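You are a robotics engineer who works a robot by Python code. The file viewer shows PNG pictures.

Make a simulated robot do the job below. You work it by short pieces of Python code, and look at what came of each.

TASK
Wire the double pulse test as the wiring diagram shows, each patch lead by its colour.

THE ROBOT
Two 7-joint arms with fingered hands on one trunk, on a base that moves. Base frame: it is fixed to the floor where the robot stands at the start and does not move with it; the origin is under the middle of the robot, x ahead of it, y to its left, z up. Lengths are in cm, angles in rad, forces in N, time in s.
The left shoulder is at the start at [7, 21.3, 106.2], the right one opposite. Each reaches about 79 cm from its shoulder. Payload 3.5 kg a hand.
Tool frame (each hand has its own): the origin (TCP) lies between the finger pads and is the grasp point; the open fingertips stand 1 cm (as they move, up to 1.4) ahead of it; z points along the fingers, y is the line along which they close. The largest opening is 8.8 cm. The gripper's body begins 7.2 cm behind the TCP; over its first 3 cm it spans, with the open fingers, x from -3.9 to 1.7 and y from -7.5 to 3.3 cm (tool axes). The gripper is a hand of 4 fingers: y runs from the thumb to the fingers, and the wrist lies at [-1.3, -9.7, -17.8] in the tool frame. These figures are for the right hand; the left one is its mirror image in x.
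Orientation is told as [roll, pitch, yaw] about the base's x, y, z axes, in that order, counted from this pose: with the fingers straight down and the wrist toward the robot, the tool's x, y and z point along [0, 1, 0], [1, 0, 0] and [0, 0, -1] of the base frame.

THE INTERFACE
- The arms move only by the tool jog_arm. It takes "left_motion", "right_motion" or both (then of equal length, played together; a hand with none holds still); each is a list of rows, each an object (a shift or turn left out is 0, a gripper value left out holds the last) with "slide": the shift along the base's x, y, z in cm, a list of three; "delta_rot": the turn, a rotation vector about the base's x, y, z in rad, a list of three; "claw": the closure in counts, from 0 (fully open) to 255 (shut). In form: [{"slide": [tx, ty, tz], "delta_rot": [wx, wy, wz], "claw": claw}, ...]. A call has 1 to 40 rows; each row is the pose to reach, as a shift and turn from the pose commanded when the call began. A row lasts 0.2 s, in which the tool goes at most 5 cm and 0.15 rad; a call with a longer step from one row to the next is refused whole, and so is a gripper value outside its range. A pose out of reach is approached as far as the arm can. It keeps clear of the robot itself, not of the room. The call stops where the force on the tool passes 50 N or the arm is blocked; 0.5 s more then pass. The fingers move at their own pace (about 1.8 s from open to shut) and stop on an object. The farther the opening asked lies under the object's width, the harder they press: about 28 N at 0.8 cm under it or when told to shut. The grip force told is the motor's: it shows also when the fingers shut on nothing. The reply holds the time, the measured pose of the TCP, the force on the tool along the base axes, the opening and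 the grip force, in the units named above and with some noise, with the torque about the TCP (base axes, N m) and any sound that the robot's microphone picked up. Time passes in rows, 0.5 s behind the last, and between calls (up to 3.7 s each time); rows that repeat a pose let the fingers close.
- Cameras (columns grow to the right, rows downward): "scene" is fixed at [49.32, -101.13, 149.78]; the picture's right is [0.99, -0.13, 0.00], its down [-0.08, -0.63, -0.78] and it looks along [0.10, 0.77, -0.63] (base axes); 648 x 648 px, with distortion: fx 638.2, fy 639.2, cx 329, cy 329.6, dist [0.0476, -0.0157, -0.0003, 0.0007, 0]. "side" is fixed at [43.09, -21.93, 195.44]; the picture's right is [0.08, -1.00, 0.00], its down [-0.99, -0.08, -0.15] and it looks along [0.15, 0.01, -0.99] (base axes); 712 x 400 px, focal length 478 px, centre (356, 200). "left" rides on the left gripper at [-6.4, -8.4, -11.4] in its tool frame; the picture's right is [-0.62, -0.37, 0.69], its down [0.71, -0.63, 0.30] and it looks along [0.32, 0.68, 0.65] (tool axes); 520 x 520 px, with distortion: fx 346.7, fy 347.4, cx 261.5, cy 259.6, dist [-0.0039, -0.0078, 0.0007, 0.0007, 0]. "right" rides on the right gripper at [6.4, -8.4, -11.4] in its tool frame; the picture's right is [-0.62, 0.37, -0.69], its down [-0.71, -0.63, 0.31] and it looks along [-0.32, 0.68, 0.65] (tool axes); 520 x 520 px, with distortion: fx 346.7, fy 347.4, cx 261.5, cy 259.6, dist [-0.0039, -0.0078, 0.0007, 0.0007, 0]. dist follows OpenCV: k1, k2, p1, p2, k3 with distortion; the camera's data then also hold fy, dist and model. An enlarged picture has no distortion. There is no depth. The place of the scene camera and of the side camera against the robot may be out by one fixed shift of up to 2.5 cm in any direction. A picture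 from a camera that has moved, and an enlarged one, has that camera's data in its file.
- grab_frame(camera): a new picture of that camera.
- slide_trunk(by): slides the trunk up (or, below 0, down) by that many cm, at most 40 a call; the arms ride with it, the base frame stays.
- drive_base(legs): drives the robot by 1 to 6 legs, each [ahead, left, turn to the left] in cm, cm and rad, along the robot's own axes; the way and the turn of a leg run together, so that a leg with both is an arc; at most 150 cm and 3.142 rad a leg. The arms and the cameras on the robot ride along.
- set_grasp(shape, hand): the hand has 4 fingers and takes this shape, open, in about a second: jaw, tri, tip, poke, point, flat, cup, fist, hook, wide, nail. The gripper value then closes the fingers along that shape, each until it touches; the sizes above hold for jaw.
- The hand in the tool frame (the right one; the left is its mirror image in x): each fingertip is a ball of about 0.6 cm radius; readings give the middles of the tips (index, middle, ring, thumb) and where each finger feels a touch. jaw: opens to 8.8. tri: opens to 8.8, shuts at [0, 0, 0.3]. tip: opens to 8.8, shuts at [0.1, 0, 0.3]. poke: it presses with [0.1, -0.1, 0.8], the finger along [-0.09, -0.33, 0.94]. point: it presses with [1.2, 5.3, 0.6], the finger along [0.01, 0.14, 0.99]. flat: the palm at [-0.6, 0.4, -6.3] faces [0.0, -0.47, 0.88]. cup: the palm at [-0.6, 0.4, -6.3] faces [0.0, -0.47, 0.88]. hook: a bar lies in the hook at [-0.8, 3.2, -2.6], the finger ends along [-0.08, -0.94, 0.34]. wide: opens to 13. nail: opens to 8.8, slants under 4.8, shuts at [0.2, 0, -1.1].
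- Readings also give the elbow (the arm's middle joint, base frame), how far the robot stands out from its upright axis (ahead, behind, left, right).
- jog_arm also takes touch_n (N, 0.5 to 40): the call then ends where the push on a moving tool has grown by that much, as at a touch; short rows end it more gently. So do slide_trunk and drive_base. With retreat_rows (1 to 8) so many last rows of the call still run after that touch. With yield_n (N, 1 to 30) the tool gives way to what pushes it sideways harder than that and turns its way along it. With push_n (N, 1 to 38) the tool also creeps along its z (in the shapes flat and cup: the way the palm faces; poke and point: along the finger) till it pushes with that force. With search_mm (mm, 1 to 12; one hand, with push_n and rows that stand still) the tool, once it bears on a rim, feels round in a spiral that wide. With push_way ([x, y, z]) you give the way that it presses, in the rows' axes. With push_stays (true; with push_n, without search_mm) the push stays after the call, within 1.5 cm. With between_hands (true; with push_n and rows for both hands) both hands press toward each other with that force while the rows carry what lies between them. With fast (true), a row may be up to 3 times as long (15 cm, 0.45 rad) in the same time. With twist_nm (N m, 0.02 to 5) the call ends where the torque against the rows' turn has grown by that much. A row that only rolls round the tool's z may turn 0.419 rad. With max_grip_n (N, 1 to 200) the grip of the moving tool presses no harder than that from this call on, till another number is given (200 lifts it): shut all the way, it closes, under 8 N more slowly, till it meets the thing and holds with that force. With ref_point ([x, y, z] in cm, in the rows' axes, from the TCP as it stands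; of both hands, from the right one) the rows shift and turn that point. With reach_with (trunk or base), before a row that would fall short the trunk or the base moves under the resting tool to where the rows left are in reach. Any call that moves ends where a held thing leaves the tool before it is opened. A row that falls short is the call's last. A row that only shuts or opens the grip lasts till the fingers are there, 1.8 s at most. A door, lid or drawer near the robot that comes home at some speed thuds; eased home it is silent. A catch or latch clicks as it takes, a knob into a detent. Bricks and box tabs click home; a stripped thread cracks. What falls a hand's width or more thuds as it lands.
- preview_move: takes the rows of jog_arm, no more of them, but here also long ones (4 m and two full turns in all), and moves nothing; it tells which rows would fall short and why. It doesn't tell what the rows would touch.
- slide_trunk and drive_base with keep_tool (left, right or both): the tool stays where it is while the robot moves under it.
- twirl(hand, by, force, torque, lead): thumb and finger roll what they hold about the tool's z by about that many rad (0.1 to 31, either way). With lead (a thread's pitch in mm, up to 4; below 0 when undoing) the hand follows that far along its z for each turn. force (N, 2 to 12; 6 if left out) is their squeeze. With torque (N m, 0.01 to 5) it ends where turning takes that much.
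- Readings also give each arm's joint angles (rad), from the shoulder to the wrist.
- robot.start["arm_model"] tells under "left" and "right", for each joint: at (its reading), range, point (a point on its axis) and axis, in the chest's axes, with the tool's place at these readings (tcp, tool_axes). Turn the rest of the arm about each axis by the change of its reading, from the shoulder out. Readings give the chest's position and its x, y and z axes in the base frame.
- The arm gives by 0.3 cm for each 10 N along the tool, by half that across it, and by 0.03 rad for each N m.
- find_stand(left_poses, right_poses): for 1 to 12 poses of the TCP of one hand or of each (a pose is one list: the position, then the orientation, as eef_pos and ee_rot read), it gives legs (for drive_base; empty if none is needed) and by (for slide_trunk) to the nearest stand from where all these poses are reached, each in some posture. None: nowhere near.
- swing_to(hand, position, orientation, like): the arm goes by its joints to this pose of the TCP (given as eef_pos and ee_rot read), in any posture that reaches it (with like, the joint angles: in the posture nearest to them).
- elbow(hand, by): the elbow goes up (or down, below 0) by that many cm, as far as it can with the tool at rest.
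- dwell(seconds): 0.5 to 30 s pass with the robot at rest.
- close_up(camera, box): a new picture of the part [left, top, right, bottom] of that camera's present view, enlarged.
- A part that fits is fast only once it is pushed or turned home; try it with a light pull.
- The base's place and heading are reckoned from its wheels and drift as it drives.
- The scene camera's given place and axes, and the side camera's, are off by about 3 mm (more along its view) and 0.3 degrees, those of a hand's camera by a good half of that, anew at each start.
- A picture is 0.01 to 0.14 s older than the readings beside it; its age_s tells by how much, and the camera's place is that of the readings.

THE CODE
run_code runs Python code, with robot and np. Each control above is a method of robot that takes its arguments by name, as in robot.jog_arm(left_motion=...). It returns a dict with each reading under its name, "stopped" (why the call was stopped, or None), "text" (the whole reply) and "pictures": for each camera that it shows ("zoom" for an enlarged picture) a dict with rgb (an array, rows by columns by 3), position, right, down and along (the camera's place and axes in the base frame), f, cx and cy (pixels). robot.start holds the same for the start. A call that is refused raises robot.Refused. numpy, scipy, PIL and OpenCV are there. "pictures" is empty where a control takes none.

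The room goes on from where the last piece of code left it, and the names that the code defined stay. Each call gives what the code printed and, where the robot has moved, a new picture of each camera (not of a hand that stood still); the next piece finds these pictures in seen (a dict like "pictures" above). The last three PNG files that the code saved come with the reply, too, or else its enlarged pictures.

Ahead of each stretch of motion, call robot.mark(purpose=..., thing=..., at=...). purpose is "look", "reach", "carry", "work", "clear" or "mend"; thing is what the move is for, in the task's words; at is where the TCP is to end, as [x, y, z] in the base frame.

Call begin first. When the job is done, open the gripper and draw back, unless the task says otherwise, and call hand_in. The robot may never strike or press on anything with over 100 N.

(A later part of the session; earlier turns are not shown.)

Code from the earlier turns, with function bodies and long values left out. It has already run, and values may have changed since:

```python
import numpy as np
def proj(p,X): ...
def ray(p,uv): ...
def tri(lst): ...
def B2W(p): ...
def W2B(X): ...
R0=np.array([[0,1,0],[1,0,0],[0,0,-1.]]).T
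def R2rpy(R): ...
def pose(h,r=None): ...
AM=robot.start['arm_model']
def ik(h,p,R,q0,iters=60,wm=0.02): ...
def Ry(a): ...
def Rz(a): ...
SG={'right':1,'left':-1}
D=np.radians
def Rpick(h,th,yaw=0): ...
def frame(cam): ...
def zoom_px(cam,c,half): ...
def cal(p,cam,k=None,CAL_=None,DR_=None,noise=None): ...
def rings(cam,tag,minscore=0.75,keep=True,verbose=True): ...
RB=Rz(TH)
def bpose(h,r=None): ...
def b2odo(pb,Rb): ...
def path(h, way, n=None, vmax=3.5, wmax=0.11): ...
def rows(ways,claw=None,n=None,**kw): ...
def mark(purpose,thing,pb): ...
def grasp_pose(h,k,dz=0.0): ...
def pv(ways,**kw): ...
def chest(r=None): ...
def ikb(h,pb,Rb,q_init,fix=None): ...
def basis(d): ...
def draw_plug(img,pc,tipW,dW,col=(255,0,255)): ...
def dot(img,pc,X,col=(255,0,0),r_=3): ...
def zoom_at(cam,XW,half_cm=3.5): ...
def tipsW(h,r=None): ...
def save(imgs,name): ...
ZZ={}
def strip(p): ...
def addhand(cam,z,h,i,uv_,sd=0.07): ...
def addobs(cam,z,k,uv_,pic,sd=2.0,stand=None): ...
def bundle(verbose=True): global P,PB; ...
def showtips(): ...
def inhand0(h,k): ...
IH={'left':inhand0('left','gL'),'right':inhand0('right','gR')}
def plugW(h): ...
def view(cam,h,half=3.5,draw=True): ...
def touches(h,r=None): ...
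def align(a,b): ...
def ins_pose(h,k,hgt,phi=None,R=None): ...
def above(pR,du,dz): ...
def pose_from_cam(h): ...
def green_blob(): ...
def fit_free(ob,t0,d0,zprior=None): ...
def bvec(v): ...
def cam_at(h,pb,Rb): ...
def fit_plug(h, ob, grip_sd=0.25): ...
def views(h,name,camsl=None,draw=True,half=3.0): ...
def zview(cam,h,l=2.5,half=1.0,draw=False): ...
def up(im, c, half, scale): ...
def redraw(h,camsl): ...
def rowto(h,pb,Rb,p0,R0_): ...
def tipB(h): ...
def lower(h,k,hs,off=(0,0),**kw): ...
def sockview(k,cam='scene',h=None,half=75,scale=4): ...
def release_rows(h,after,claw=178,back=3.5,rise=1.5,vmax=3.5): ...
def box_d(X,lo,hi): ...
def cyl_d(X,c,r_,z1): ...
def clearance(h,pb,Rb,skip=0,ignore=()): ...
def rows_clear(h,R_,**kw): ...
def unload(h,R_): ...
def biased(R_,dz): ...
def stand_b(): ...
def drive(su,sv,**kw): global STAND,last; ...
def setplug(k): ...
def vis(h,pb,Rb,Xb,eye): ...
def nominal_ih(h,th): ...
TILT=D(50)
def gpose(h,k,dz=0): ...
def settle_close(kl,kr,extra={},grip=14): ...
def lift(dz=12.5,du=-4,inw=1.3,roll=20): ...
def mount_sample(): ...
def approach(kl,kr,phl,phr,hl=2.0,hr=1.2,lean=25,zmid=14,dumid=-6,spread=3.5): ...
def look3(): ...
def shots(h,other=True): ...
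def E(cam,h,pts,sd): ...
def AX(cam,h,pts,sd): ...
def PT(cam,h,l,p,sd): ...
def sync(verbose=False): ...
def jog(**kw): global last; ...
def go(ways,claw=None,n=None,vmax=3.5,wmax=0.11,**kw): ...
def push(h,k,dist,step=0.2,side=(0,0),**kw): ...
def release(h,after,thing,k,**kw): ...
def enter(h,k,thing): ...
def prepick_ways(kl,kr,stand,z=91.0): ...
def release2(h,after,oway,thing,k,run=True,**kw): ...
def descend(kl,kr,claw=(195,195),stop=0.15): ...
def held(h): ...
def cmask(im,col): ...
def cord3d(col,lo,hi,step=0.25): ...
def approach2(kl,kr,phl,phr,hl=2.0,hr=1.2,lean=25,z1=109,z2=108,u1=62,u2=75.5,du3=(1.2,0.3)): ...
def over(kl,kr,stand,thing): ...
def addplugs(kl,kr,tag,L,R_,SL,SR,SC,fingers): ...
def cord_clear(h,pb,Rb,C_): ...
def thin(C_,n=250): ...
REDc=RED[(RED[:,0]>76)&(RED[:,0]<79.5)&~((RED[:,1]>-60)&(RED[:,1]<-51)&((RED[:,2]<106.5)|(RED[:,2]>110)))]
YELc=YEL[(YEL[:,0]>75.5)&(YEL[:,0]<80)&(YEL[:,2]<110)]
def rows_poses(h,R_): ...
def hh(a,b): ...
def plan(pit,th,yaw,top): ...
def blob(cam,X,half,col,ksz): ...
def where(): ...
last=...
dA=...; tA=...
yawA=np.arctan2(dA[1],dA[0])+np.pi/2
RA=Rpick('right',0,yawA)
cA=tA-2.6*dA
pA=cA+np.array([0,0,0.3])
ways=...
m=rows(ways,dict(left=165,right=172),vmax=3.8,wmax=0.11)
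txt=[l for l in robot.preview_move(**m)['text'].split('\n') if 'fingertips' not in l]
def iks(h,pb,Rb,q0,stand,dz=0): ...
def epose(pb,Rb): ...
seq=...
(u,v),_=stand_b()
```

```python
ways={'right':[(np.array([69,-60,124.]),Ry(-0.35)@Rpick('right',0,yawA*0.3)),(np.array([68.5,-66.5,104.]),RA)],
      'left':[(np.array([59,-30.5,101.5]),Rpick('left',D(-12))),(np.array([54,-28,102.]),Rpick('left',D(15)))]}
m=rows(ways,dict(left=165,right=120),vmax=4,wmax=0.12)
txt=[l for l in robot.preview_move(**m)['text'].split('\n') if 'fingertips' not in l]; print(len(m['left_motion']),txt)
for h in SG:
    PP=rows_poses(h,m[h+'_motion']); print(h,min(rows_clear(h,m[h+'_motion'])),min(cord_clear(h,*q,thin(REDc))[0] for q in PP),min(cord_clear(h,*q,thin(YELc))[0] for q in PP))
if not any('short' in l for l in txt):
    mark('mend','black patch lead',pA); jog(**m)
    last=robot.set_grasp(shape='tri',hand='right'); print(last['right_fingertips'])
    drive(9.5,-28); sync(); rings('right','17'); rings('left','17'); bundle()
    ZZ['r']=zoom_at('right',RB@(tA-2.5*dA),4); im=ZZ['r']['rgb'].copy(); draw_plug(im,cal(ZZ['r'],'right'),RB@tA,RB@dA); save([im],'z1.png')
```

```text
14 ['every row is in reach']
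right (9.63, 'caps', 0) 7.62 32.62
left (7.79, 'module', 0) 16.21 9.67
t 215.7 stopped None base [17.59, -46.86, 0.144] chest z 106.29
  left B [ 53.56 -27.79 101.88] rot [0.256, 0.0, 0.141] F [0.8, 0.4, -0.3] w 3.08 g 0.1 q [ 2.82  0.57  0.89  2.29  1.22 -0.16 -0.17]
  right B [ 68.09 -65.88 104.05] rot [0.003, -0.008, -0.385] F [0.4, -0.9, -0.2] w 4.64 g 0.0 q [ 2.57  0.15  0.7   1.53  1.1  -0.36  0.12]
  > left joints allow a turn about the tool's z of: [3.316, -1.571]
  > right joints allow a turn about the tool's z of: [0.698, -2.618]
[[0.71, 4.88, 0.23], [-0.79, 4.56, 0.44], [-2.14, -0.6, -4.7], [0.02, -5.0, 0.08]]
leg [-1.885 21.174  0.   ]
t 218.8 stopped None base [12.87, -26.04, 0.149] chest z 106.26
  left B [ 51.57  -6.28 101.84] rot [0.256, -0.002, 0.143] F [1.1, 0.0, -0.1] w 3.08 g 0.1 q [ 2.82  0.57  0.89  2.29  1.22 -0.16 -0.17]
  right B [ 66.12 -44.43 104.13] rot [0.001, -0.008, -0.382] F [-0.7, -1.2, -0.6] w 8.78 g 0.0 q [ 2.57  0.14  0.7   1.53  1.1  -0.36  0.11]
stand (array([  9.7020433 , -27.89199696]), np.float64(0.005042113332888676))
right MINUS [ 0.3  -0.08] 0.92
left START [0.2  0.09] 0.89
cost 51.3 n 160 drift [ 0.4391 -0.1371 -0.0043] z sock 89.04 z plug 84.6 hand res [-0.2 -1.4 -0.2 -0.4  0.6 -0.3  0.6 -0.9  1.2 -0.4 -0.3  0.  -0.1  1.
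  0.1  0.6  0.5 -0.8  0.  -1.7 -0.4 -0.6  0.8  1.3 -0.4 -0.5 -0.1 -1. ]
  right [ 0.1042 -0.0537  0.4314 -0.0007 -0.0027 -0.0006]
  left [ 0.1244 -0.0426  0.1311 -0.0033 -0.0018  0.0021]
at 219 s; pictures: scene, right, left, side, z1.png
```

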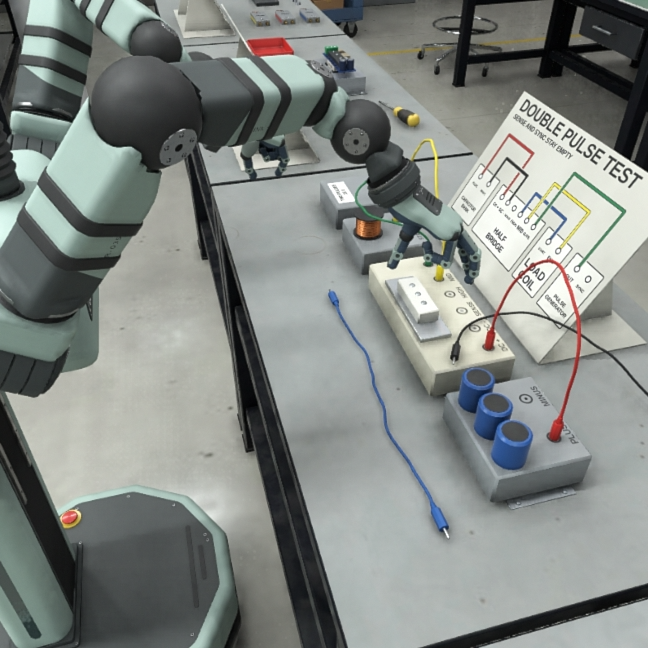

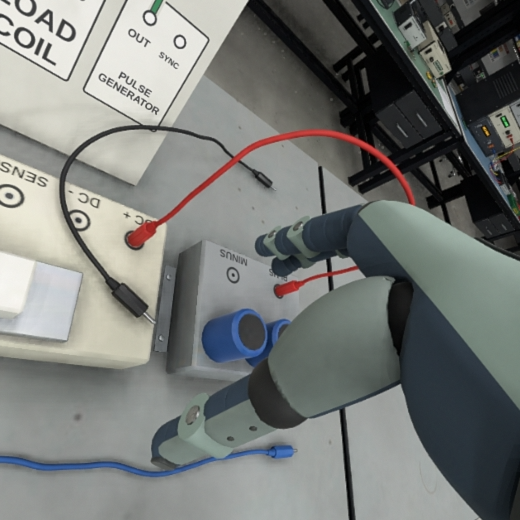

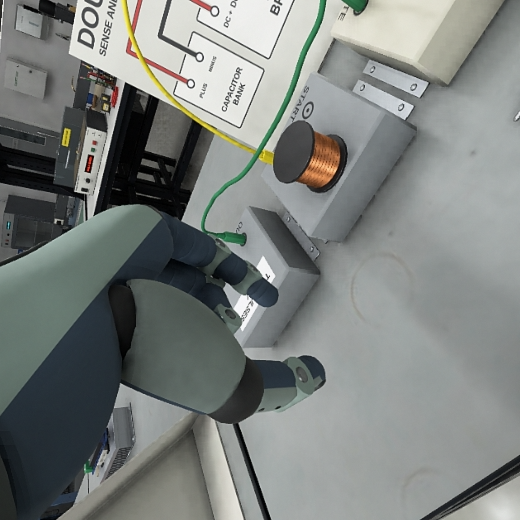

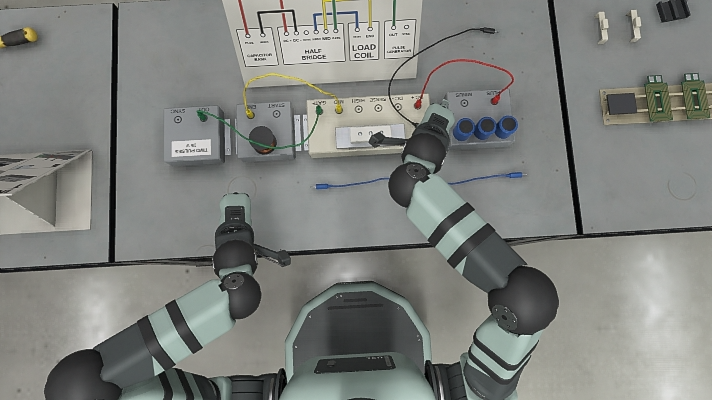

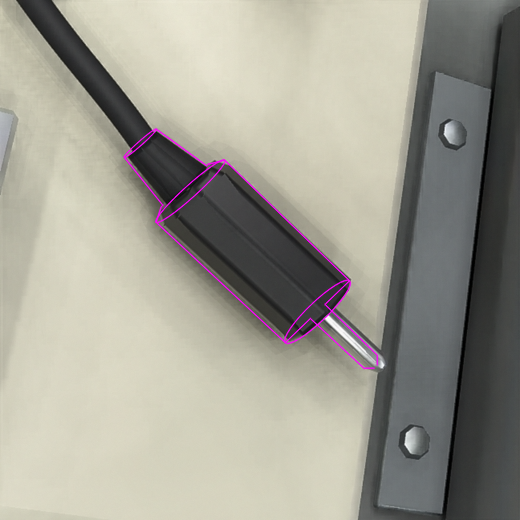

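```python
def Rh(pit,yaw): return Rz(yaw)@Ry(pit)@R0
OUTW=[(pA+[0.3,0.4,4],RA),(np.array([74.5,-42.5,106]),Rh(-0.2,-0.42)),(np.array([79.5,-44.5,123]),Rh(-0.65,-0.2)),(np.array([80.5,-46,138]),Rh(-1.05,0)),(np.array([79.5,-42.5,141.5]),Rh(-1.1,0.05))]
FRONTW=[(np.array([68,-40,141.5]),Rh(-1.05,0.15)),(np.array([58.5,-33,140]),Rh(-1.0,0.25)),(np.array([56.5,-31.5,133]),Rh(-0.85,0.25))]
LAYW=[(np.array([55.5,-38,127]),Rh(-0.7,0.15)),(np.array([54.5,-52,117]),Rh(-0.45,0.05)),(np.array([54.5,-65,101]),Rh(-0.15,0)),(np.array([54.5,-71.5,86]),Rh(0,0))]
p0,R0_=pose('right'); allw=[(pA+[0,0,3],RA),(pA,RA)]+OUTW+FRONTW+LAYW
print([l for l in robot.preview_move(right_motion=[rowto('right',p,R,p0,R0_) for p,R in allw])['text'].split('\n') if 'fingertips' not in l])
```

```text
['every row is in reach']
at 219 s; pictures: scene, side
```

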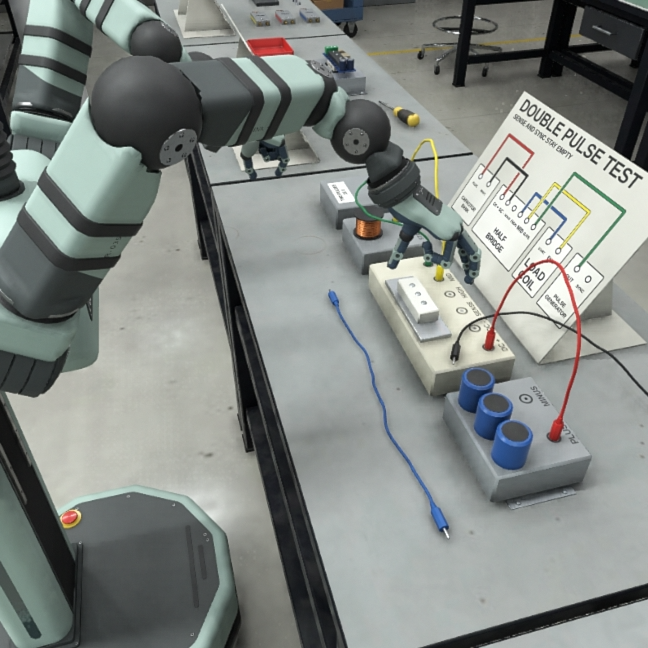

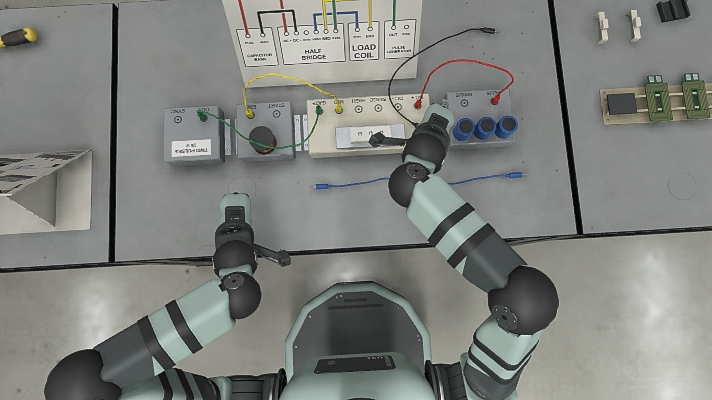

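```python
ways={'right':[(np.array([68.3,-45.2,98]),RA),(pA+[-0.2,0,3.0],RA),(pA+[0,0,0.5],RA)]}
m=rows(ways,dict(right=184),n=10); print(min(rows_clear('right',m['right_motion'],skip=2)))
jog(**m); print(last['right_fingertips']); print(np.round([W2B(X) for X in tipsW('right')],2), cA)
IH['right']=inhand0('right','kA'); print(IH['right'])
save([view('right','right',3.0)],'z1.png'); save([view('scene','right',3.0)],'z2.png')
```

```text
(2.16, 'bridge', 2)
t 221.1 stopped None base [12.87, -26.03, 0.147] chest z 106.37
  left B [ 51.65  -6.53 102.04] rot [0.256, 0.0, 0.143] F [-0.6, -0.5, -0.7] w 3.08 g 0.1 q [ 2.82  0.57  0.89  2.29  1.22 -0.16 -0.17]
  right B [ 71.16 -45.71  90.44] rot [0.0, -0.006, -0.391] F [0.9, -0.2, 0.2] w 2.31 g 0.0 q [ 2.25  0.12  0.6   1.44  0.93 -0.13  0.2 ]
  > right joints allow a turn about the tool's z of: [0.698, -2.269]
[[0.72, 1.75, 0.37], [-0.71, 1.79, 0.45], [-2.02, -0.57, -4.65], [0.03, -1.96, 0.35]]
[[ 73.32 -46.63  89.99]
 [ 72.62 -47.88  89.91]
 [ 69.91 -47.78  95.  ]
 [ 69.78 -45.32  90.  ]] [ 71.44761232 -46.09084408  89.64      ]
(array([-2.37238745, -0.12876847,  0.77466413]), array([-0.99958659,  0.00204781,  0.02867859]))
at 221 s; pictures: scene, right, side, z1.png, z2.png
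```

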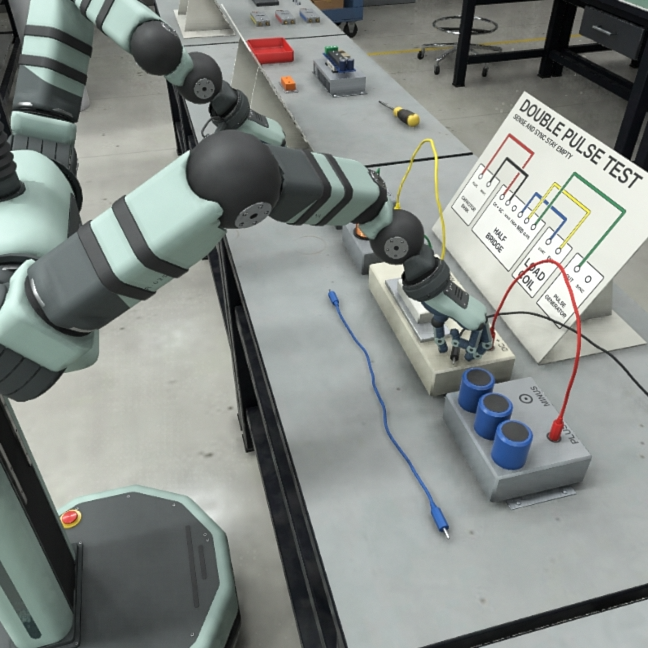

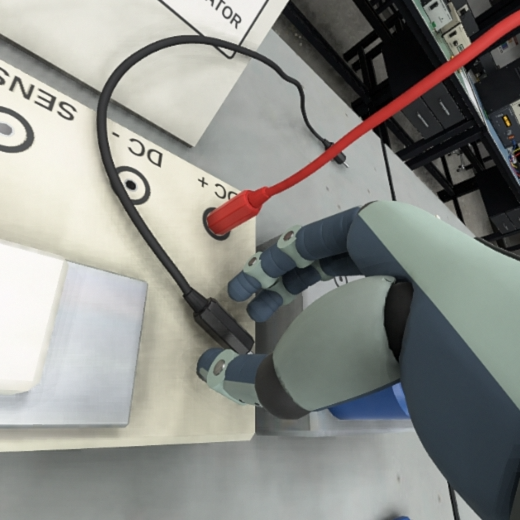

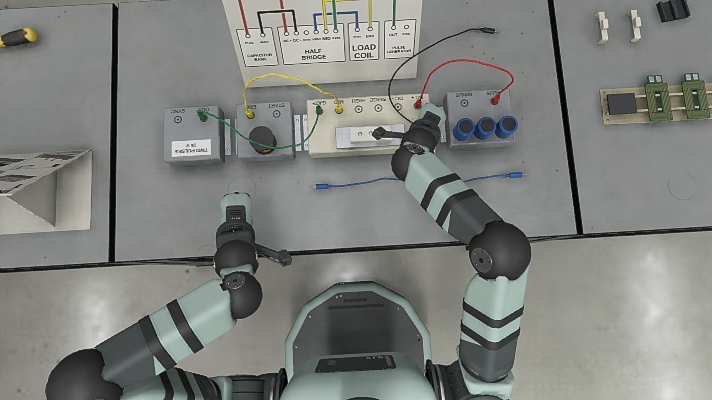

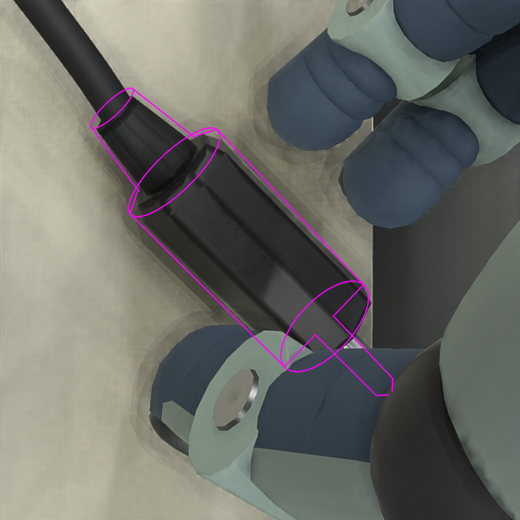

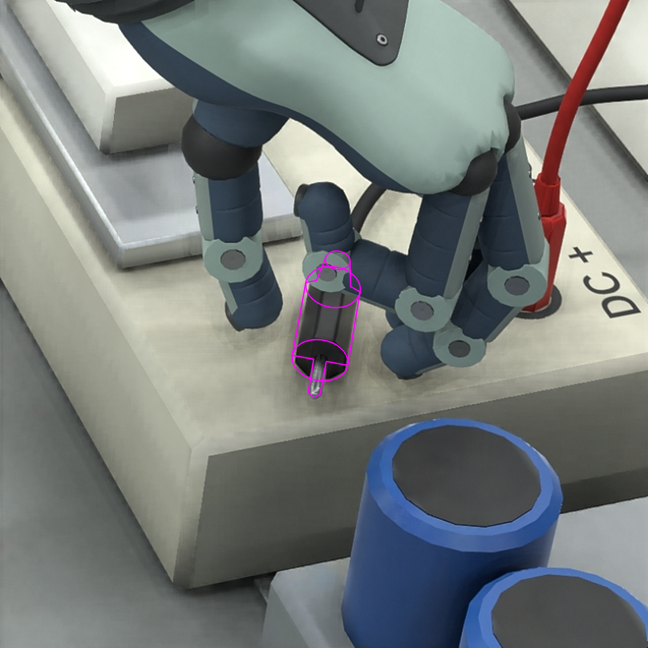

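```python
pb,Rb=bpose('right'); s_=bvec(Rb@np.array([0.25,-0.05,0])+[0,0,-0.33])
jog(right_motion=[dict(slide=s_),dict(slide=s_),dict(slide=s_,claw=255),dict(slide=s_,claw=255),dict(slide=s_,claw=255)],max_grip_n=16)
print(last['right_fingertips']); print(np.round([W2B(X) for X in tipsW('right')],2))
T=touches('right'); IH['right']=inhand0('right','kA'); im1=view('right','right',3.0)
ok=T is not None and all(T[i] is not None for i in (0,1,3)); print(ok)
if ok:
    pb,Rb=bpose('right'); m=rows({'right':[(pb+[0.3,0.4,4],Rb)]+OUTW[1:]},dict(right=255),vmax=3.0,wmax=0.11)
    txt=[l for l in robot.preview_move(**m)['text'].split('\n') if 'fingertips' not in l]; print(len(m['right_motion']),txt)
    if not any('short' in l for l in txt):
        mark('mend','black patch lead',OUTW[-1][0]); jog(**m); print(last['right_fingertips'])
save([im1,view('right','right',3.0)],'z1.png')
```

```text
t 223.1 stopped None base [12.87, -26.03, 0.147] chest z 106.37
  left B [ 51.64  -6.53 102.04] rot [0.256, 0.0, 0.143] F [0.2, 1.1, 1.0] w 3.08 g 0.2 q [ 2.82  0.57  0.89  2.29  1.22 -0.16 -0.17]
  right B [ 71.13 -45.47  90.04] rot [0.0, -0.006, -0.391] F [1.1, 0.0, -0.1] w 0.56 g 16.0 q [ 2.24  0.11  0.6   1.44  0.93 -0.12  0.2 ]
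  > left_mean force: [0.2, -0.03, 0.05]
  > right_mean force: [0.14, 0.19, 0.71]
  > right_touch: [[0.75, 0.45, 0.45], [-0.81, 0.56, 0.31], -, [0.01, -0.67, 0.28]]
  > right joints allow a turn about the tool's z of: [0.698, -2.269]
[[0.7, 0.83, 0.4], [-0.74, 0.8, 0.24], [-2.09, -0.62, -5.05], [0.03, -1.07, 0.19]]
[[ 72.5  -45.79  89.63]
 [ 71.74 -47.01  89.79]
 [ 69.82 -47.43  95.08]
 [ 70.53 -45.39  89.84]]
True
25 ['every row is in reach']
t 228.4 stopped None base [12.87, -26.03, 0.147] chest z 106.33
  left B [ 51.65  -6.54 102.04] rot [0.259, -0.001, 0.14] F [-1.0, -0.3, 0.2] w 3.08 g 0.1 q [ 2.82  0.57  0.89  2.28  1.22 -0.16 -0.17]
  right B [ 79.32 -41.95 141.53] rot [0.001, -1.094, 0.198] F [-0.7, -0.4, -0.5] w 0.49 g 16.3 q [ 2.66  0.11  0.53  0.9   0.3   0.   -0.4 ]
  > right_touch: [[0.72, 0.42, 0.39], [-0.83, 0.39, 0.25], -, [-0.04, -0.85, 0.14]]
  > right joints allow a turn about the tool's z of: [0.698, -0.698]
[[0.67, 0.71, 0.4], [-0.74, 0.8, 0.24], [-2.04, -0.39, -5.47], [-0.02, -1.11, 0.15]]
at 230 s; pictures: scene, right, side, z1.png
```

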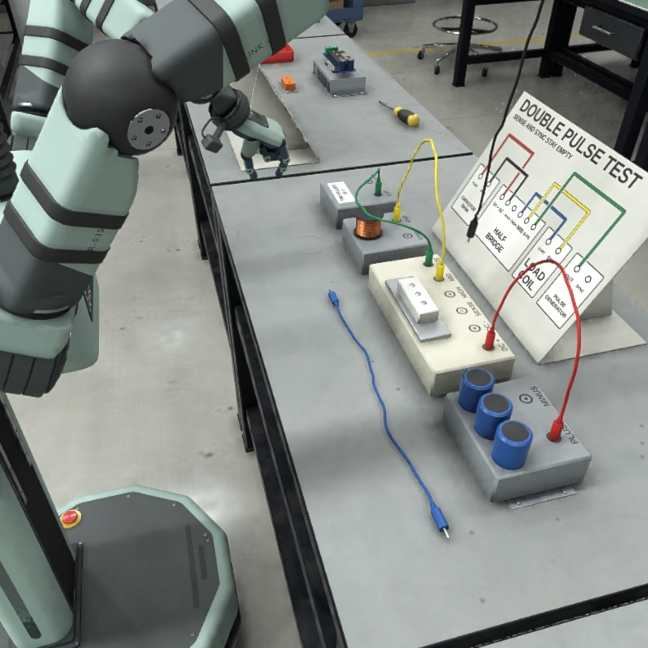

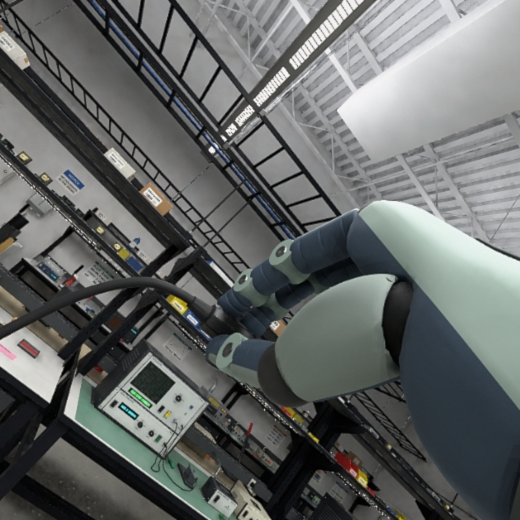

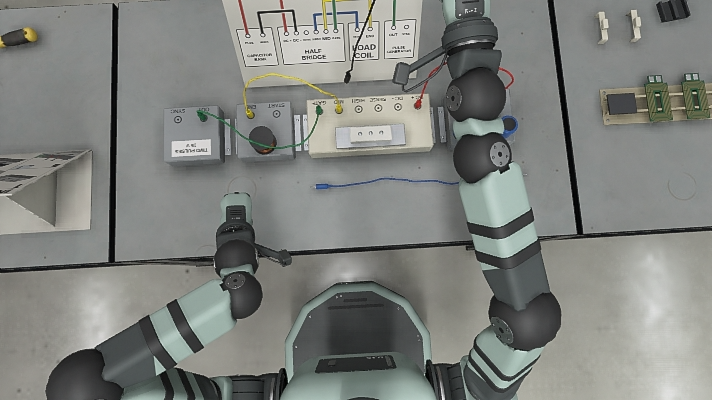

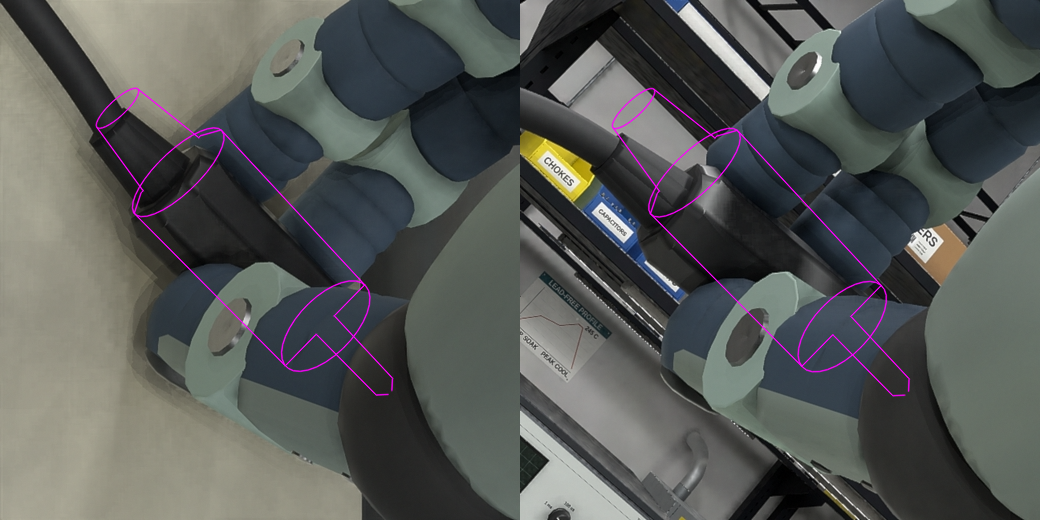

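```python
X=W2B(tri([(cal(seen['scene'],'scene'),(469,241)),(cal(seen['side'],'side'),(346,83))])); print('free tip',np.round(X,1))
L_=float(np.clip(141.5-X[2],43,48))
FRONTW=[(np.array([69,-41.5,141.5]),Rh(-1.05,0.12)),(np.array([58.5,-34,139.5]),Rh(-1.0,0.22)),(np.array([55,-30.5,84+L_+1]),Rh(-0.88,0.22)),(np.array([54.7,-31.5,84+L_-2.0]),Rh(-0.8,0.2))]
LAYW=[(np.array([54,-40,122]),Rh(-0.6,0.12)),(np.array([54,-53,111]),Rh(-0.35,0.04)),(np.array([54,-66,96]),Rh(-0.08,0)),(np.array([54,-73.5,86.5]),Rh(0,0))]
m=rows({'right':FRONTW},dict(right=255),vmax=2.8,wmax=0.11); txt=[l for l in robot.preview_move(**m)['text'].split('\n') if 'fingertips' not in l]; print(len(m['right_motion']),txt)
if not any('short' in l for l in txt):
    mark('mend','black patch lead',LAYW[-1][0]); jog(**m); print(last['right_fingertips'])
    im=frame('scene')['rgb']; im2=frame('side')['rgb']
    if not last['stopped']:
        m=rows({'right':LAYW},dict(right=255),vmax=3.8,wmax=0.11); txt=[l for l in robot.preview_move(**m)['text'].split('\n') if 'fingertips' not in l]; print(len(m['right_motion']),txt)
        if not any('short' in l for l in txt): jog(**m); print(last['right_fingertips'])
    save([im],'z1.png'); save([im2],'z2.png')
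```

```text
free tip [ 80.3 -29.3  97. ]
19 ['every row is in reach']
t 235.9 stopped stopped in row 8 (right hand): the held thing left the tool; the commanded pose is now the measured one base [12.87, -26.03, 0.147] chest z 106.32
  left B [ 51.68  -6.48 101.74] rot [0.256, 0.001, 0.143] F [-0.1, 0.5, 0.1] w 3.08 g 0.0 q [ 2.82  0.57  0.89  2.28  1.22 -0.16 -0.17]
  right B [ 70.12 -41.3  141.22] rot [-0.005, -1.056, 0.262] F [-0.1, 1.0, -0.1] w 0.12 g 10.6 q [ 2.95  0.31  0.66  1.38  0.43  0.1  -0.43]
  > right joints allow a turn about the tool's z of: [1.047, -1.396]
  > heard: thud, thud
  > stopped in row 8 (right hand): the held thing left the tool; the commanded pose is now the measured one
[[0.61, 0.24, 0.22], [-0.76, 0.14, 0.13], [-2.12, -0.31, -5.65], [-0.01, -0.39, 0.17]]
at 236 s; pictures: scene, right, side, z1.png, z2.png
```

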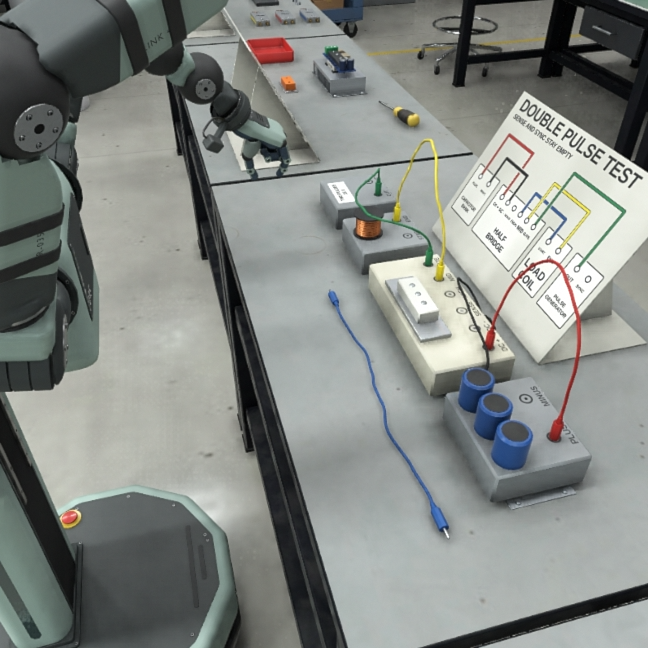

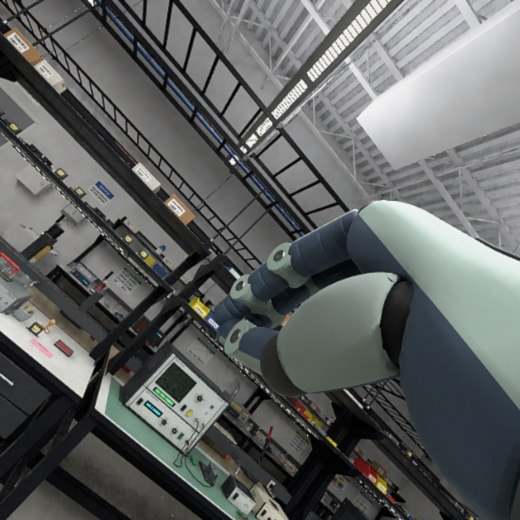

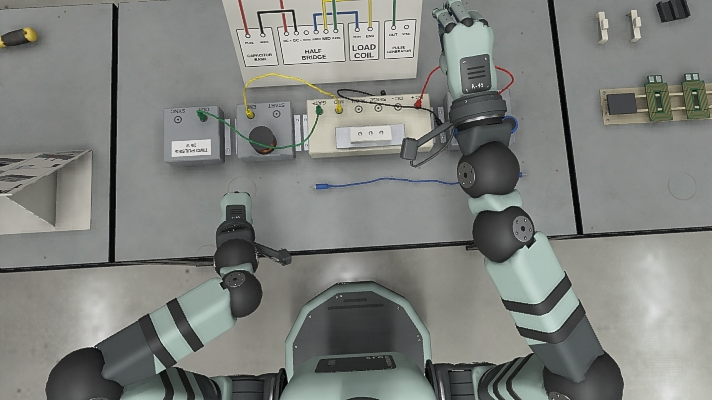

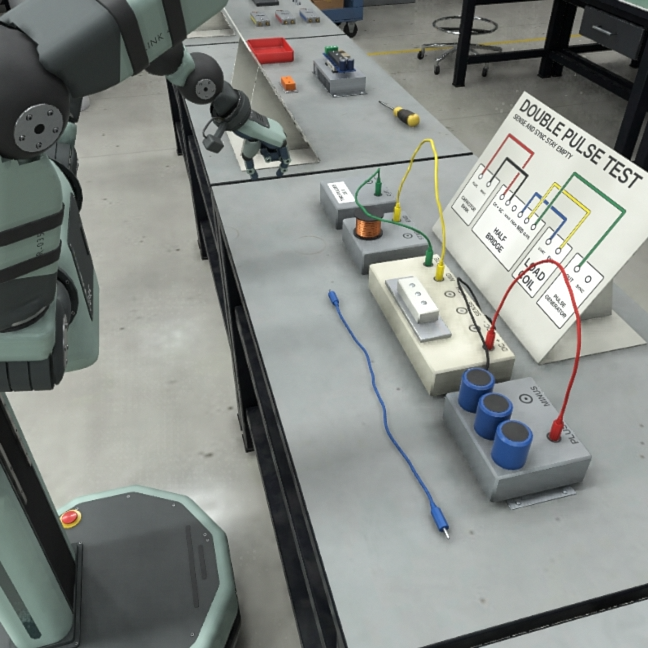

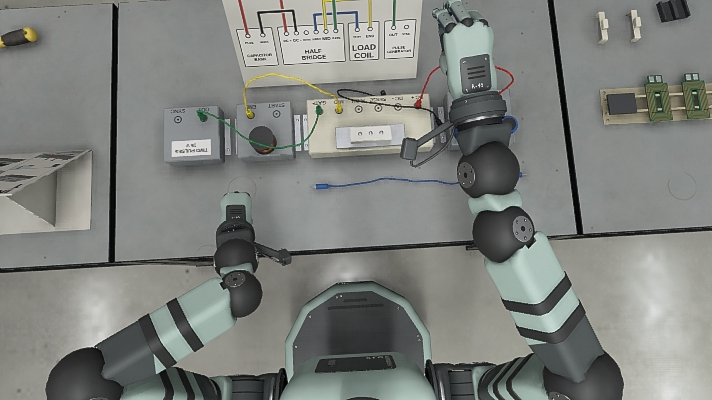

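```python
sync()
ZZ['a']=zoom_px('side',(392,108),68); ZZ['b']=zoom_px('scene',(478,335),72); f=frame('left')
save([ZZ['a']['rgb']],'z1.png'); save([ZZ['b']['rgb']],'z2.png'); save([f['rgb']],'z3.png')
```

```text
at 236 s; pictures: z1.png, z2.png, z3.png
```

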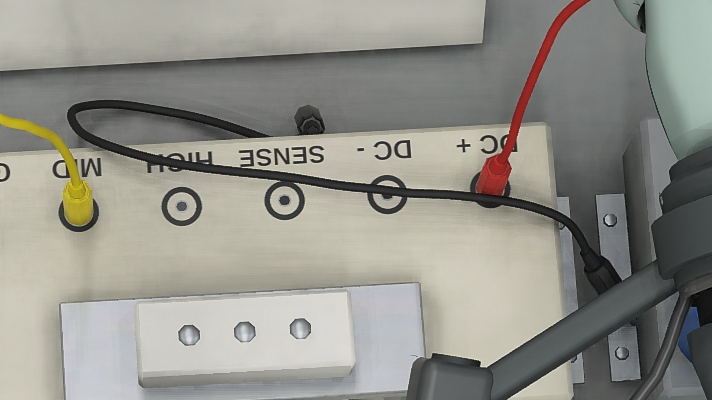

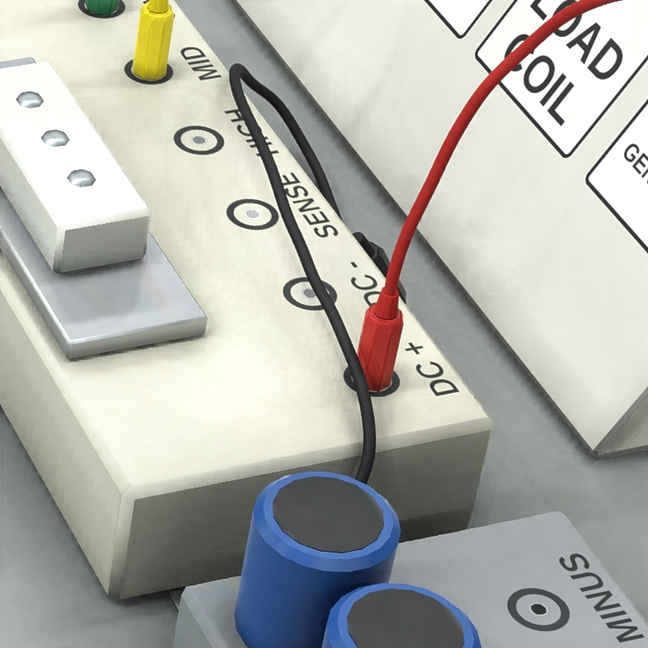

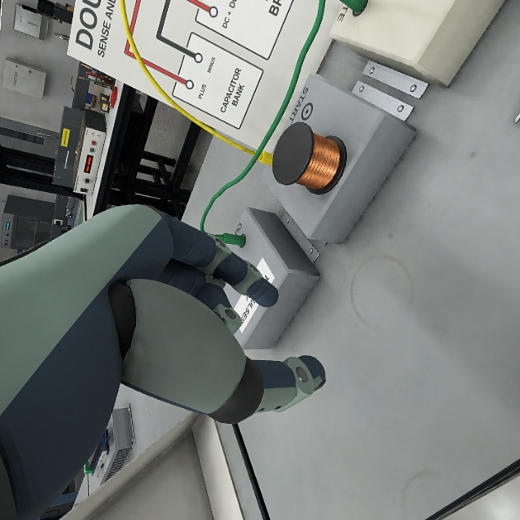

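```python
def epi(camA,zA,pxs,camB,zB,poly):
    poly=np.array(poly,float); s=np.r_[0,np.cumsum(np.linalg.norm(np.diff(poly,axis=0),axis=1))]; ss=np.linspace(0,s[-1],400); Q=np.c_[np.interp(ss,s,poly[:,0]),np.interp(ss,s,poly[:,1])]
    a=cal(zA,camA); b=cal(zB,camB); out=[]
    for px in pxs:
        r_=ray(a,px); zs=np.arange(84,100,0.05); Xs=a['position']+r_[None]*((zs-a['position'][2])/r_[2])[:,None]
        dd=np.linalg.norm(proj(b,Xs)[:,None]-Q[None],axis=2).min(1); i=dd.argmin(); out.append(W2B(Xs[i])); print(px,np.round(out[-1],2),round(dd[i],1),'flat range',np.round(zs[dd<3][[0,-1]],1) if (dd<3).any() else None)
    return np.array(out)
CORD=epi('side',ZZ['a'],[(560,217),(530,205),(490,198),(440,193),(390,188),(340,184),(290,178),(240,172),(190,165),(140,154),(100,141),(73,119)],'scene',ZZ['b'],[(362,478),(369,450),(368,410),(357,365),(340,322),(320,283),(298,243),(280,205),(266,165),(251,128),(239,98),(235,74)])
IHn={h:nominal_ih(h,TILT) for h in SG}; keep=dict(IH); IH.update(IHn)
for h,k,stand,phs in (('right','MINUS',(11.5,-49),(30,45,60)),('right','MINUS',(11.5,-42),(30,45,60)),('left','MINUS',(11.5,-49),(45,60,75)),('left','MINUS',(11.5,-58),(45,60,75)),('right','DCm',(11.5,-38),(15,25,35))):
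    for ph in phs:
        a=ins_pose(h,k,-1.3,ph); print(h,k,stand,ph,*iks(h,*a,[2.3,0.5,0.7,1.5,0.5,-0.2,0],stand),clearance(h,*a,skip=2),cord_clear(h,*a,thin(REDc))[0])
IH.update(keep)
```

```text
(560, 217) [ 73.57 -47.73  94.65] 0.1 flat range [88.8 95.1]
(530, 205) [ 75.94 -47.39  89.45] 0.1 flat range [88.8 92.8]
(490, 198) [ 77.04 -45.94  87.5 ] 0.1 flat range [87.  91.8]
(440, 193) [ 76.24 -43.25  90.85] 0.1 flat range [84.  91.4]
(390, 188) [ 76.81 -41.14  90.25] 0.5 flat range [89.8 90.8]
(340, 184) [ 77.18 -38.96  90.1 ] 0.1 flat range [89.4 90.8]
(290, 178) [ 77.64 -36.78  89.95] 0.0 flat range [88.9 91.6]
(240, 172) [ 77.73 -34.54  90.85] 0.3 flat range [89.6 93.7]
(190, 165) [ 78.01 -32.36  91.3 ] 0.1 flat range [89.4 92.1]
(140, 154) [ 79.67 -30.22  88.55] 0.4 flat range [87.2 90.5]
(100, 141) [ 81.89 -28.43  84.6 ] 0.1 flat range [84.  85.9]
(73, 119) [ 83.27 -27.22  84.  ] 19.9 flat range None
right MINUS (11.5, -49) 30 [2.11 0.   0.81 1.46 1.06 0.28 1.15] 0.0 0.4 [ 33. -19.  13.] (0.72, 'caps', 15) 2.36
right MINUS (11.5, -49) 45 [2.1  0.22 0.86 1.58 0.84 0.4  0.79] 0.0 0.62 [ 33. -25.  13.] (0.89, 'caps', 7) 1.13
right MINUS (11.5, -49) 60 [2.09 0.37 0.83 1.61 0.55 0.33 0.41] 0.0 0.77 [ 32. -30.  12.] (0.25, 'PLUS', 14) -0.02
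right MINUS (11.5, -42) 30 [2.15 0.2  0.76 1.59 0.97 0.36 1.06] 0.0 0.49 [ 32. -25.  14.] (0.72, 'caps', 15) 2.36
right MINUS (11.5, -42) 45 [2.13 0.41 0.79 1.67 0.73 0.42 0.64] 0.0 0.74 [ 31. -31.  13.] (0.89, 'caps', 7) 1.13
right MINUS (11.5, -42) 60 [2.12 0.55 0.76 1.65 0.45 0.29 0.26] 0.0 0.84 [ 30. -35.  12.] (0.25, 'PLUS', 14) -0.02
left MINUS (11.5, -49) 45 [ 1.91 -0.18  1.1   1.11  1.08  0.37  0.78] 0.0 0.22 [34. 13.  8.] (1.0, 'caps', 7) 4.44
left MINUS (11.5, -49) 60 [ 1.95 -0.02  1.04  1.28  0.79  0.33  0.54] 0.0 0.38 [35. 18. 10.] (0.85, 'caps', 7) 3.12
left MINUS (11.5, -49) 75 [1.96 0.08 0.97 1.31 0.51 0.19 0.27] 0.0 0.49 [35. 21. 10.] (1.13, 'caps', 7) 2.84
left MINUS (11.5, -58) 45 [2.05 0.06 0.93 1.45 0.94 0.37 0.86] 0.0 0.46 [34. 21. 12.] (1.0, 'caps', 7) 4.44
left MINUS (11.5, -58) 60 [2.05 0.21 0.9  1.52 0.64 0.34 0.51] 0.0 0.62 [34. 25. 12.] (0.85, 'caps', 7) 3.12
left MINUS (11.5, -58) 75 [2.03 0.32 0.85 1.49 0.38 0.17 0.19] 0.0 0.72 [33. 29. 11.] (1.13, 'caps', 7) 2.84
right DCm (11.5, -38) 15 [ 2.01 -0.34  0.77  1.03  1.29  0.03  1.3 ] 0.0 0.06 [ 32. -10.  10.] (1.09, 'DCp', 3) 1.38
right DCm (11.5, -38) 25 [ 2.05 -0.19  0.84  1.24  1.18  0.18  1.22] 0.0 0.21 [ 33. -13.  12.] (0.59, 'DCp', 10) 0.89
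right DCm (11.5, -38) 35 [ 2.06 -0.05  0.89  1.38  1.07  0.3   1.06] 0.0 0.36 [ 34. -18.  12.] (-0.08, 'DCp', 10) 0.3
at 236 s; pictures: none, as the robot has not moved
```

```python
RC=Rh(0,D(-10))
ways={'right':[(np.array([72,-39.5,120.]),Rh(-0.45,0.0)),(np.array([76.3,-37.3,96.5]),RC)]}
m=rows(ways,dict(right=172),vmax=4,wmax=0.12); txt=[l for l in robot.preview_move(**m)['text'].split('\n') if 'fingertips' not in l]; print(len(m['right_motion']),txt)
PP=rows_poses('right',m['right_motion']); print(min(rows_clear('right',m['right_motion'])),min(cord_clear('right',*q,thin(REDc))[0] for q in PP),min(cord_clear('right',*q,thin(YELc))[0] for q in PP))
if not any('short' in l for l in txt):
    mark('mend','black patch lead',[77.4,-37.2,90]); jog(**m); rings('right','18',keep=False)
    ZZ['r']=zoom_at('right',B2W([77.5,-37,90]),7); save([ZZ['r']['rgb']],'z1.png')
```

```text
16 ['every row is in reach']
(4.9, 'module', 1) 4.96 7.43
t 239.6 stopped None base [12.87, -26.03, 0.147] chest z 106.32
  left B [ 51.55  -6.42 101.95] rot [0.256, 0.0, 0.143] F [-0.4, 0.2, -0.5] w 3.08 g 0.1 q [ 2.82  0.57  0.89  2.29  1.22 -0.16 -0.17]
  right B [ 75.85 -36.83  96.62] rot [0.0, -0.013, -0.025] F [-0.3, 0.0, 0.3] w 2.72 g 0.1 q [ 2.19  0.01  0.76  1.07  0.92 -0.28 -0.26]
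  > right joints allow a turn about the tool's z of: [0.524, -1.396]
right HIGH [-0.22  0.  ] 0.92; SENSE [-0.21 -0.  ] 0.91; MINUS [-0.16 -0.04] 0.91
at 240 s; pictures: scene, right, side, z1.png
```

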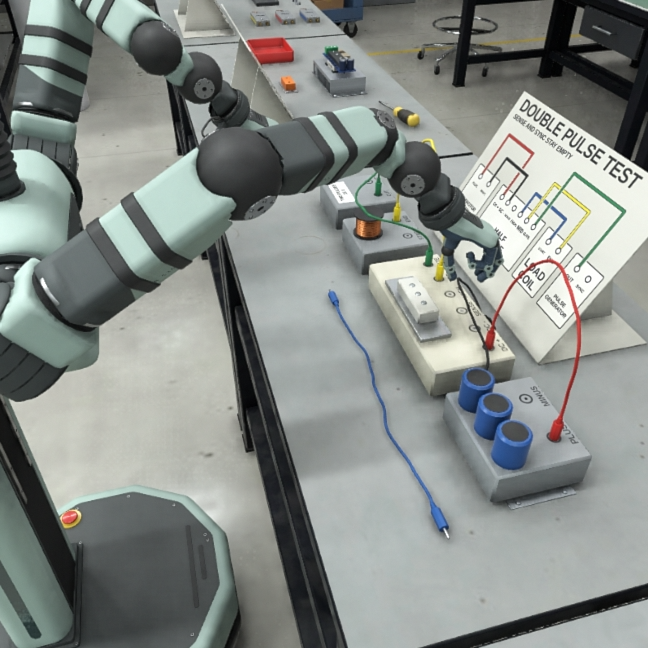

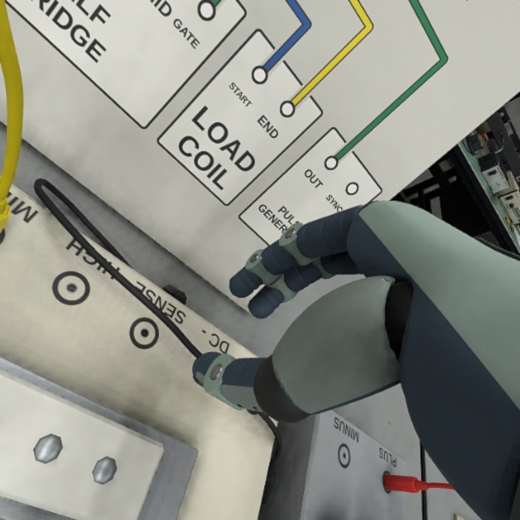

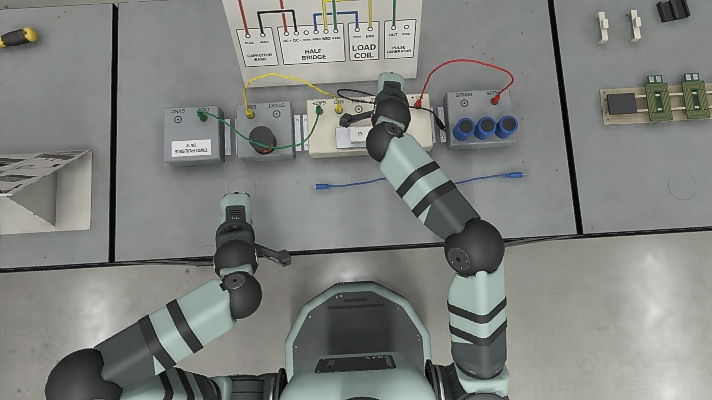

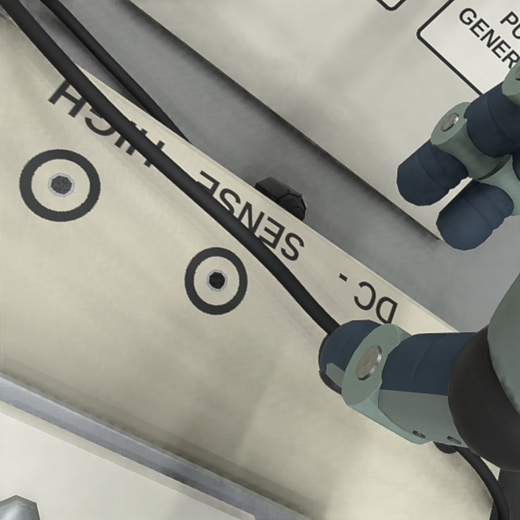

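```python
rings('right','18'); bundle()
CORD=epi('side',ZZ['a'],[(390,188),(340,184),(290,178),(240,172),(190,165),(140,154)],'right',ZZ['r'],[(8,8),(45,52),(100,110),(150,153),(200,197),(250,238),(280,270),(310,303),(338,332),(380,378)])
ZZ['g']=zoom_px('side',(440,122),30); save([ZZ['g']['rgb']],'z1.png'); print(bpose('right')[0],last['right_fingertips'])
```

```text
right HIGH [-0.22  0.  ] 0.92; SENSE [-0.21 -0.  ] 0.91; MINUS [-0.16 -0.04] 0.91
cost 54.4 n 163 drift [ 0.5764  0.0486 -0.0069] z sock 89.04 z plug 84.6 hand res [-0.2 -1.3 -0.2 -0.3  0.6 -0.3  0.5 -0.9  1.1 -0.4 -0.3  0.1 -0.1  1.
  0.1  0.7  0.6 -0.8  0.  -1.7 -0.4 -0.6  0.8  1.3 -0.4 -0.5 -0.1 -1. ]
  right [ 0.1061 -0.0528  0.4436 -0.0007 -0.0026 -0.0006]
  left [ 0.1283 -0.0463  0.1322 -0.0031 -0.002   0.0021]
(390, 188) [ 77.07 -41.22  89.5 ] 0.2 flat range [89.  89.9]
(340, 184) [ 77.   -38.91  90.6 ] 0.2 flat range [90.1 91. ]
(290, 178) [ 77.14 -36.68  91.35] 0.1 flat range [90.9 91.7]
(240, 172) [ 77.68 -34.53  90.95] 0.2 flat range [90.4 91.4]
(190, 165) [ 78.43 -32.39  90.15] 0.4 flat range [89.6 90.5]
(140, 154) [ 79.5  -30.22  89.  ] 0.6 flat range [88.5 89.4]
[ 76.12218493 -37.36870799  96.73288538] [[0.67, 2.03, 0.39], [-0.67, 1.91, 0.37], [-2.12, -0.54, -4.71], [-0.01, -2.08, 0.28]]
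at 240 s; pictures: z1.png
```

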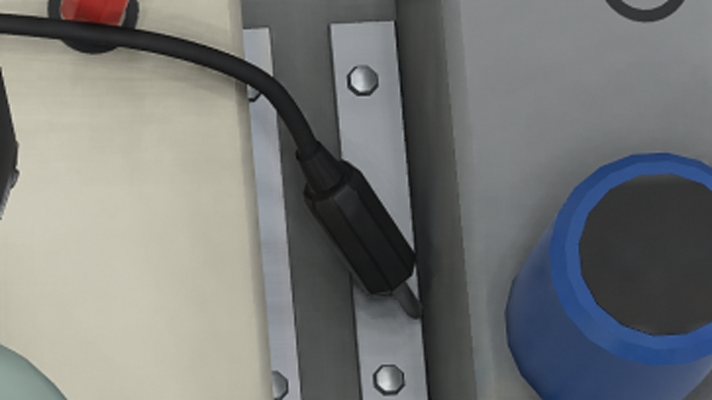

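```python
pC=np.array([77.2,-36.8,90.25])
m=rows({'right':[(pC+[-0.1,0,3],RC),(pC,RC)]},dict(right=172),n=5)
R_=m['right_motion']; R_+=[dict(R_[-1],claw=255)]*3
jog(right_motion=R_,max_grip_n=10); print(last['right_fingertips']); im1=frame('right')['rgb']
go({'right':[(pC+[-0.3,-0.3,4],RC),(pC+[-0.5,-0.7,10],Rh(-0.1,D(-6)))]},vmax=2.2); print(last['right_fingertips'])
save([im1,frame('right')['rgb']],'z1.png'); save([zoom_at('scene',B2W([77,-39,95]),12)['rgb']],'z2.png')
```

```text
t 242.7 stopped None base [12.87, -26.03, 0.147] chest z 106.32
  left B [ 51.56  -6.42 101.94] rot [0.256, 0.0, 0.143] F [-0.5, 0.0, -0.8] w 3.08 g 0.1 q [ 2.82  0.57  0.89  2.29  1.22 -0.16 -0.17]
  right B [ 76.92 -36.25  90.22] rot [0.007, 0.001, -0.025] F [-0.1, -0.3, 0.9] w 0.0 g 9.8 q [ 2.05 -0.01  0.73  1.03  0.84 -0.21 -0.23]
  > left_mean force: [0.08, 0.13, 0.0]
  > right_mean force: [0.11, 0.09, -0.09]
  > right joints allow a turn about the tool's z of: [0.524, -1.396]
[[0.69, 0.06, 0.3], [-0.78, -0.03, 0.32], [-2.08, -0.63, -5.06], [-0.06, -0.31, 0.22]]
t 245.1 stopped None base [12.87, -26.03, 0.147] chest z 106.45
  left B [ 51.56  -6.43 101.95] rot [0.256, 0.0, 0.143] F [-0.6, 0.6, -0.1] w 3.08 g 0.0 q [ 2.82  0.57  0.89  2.29  1.22 -0.16 -0.17]
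  right B [ 76.31 -36.85 100.21] rot [-0.004, -0.099, 0.041] F [-0.3, -0.4, -0.7] w 0.0 g 10.3 q [ 2.27  0.05  0.76  1.14  0.85 -0.24 -0.29]
  > right joints allow a turn about the tool's z of: [0.524, -1.396]
[[0.69, 0.06, 0.3], [-0.9, -0.23, 0.18], [-2.14, -0.5, -5.52], [-0.04, -0.19, 0.24]]
at 245 s; pictures: scene, right, side, z1.png, z2.png
```

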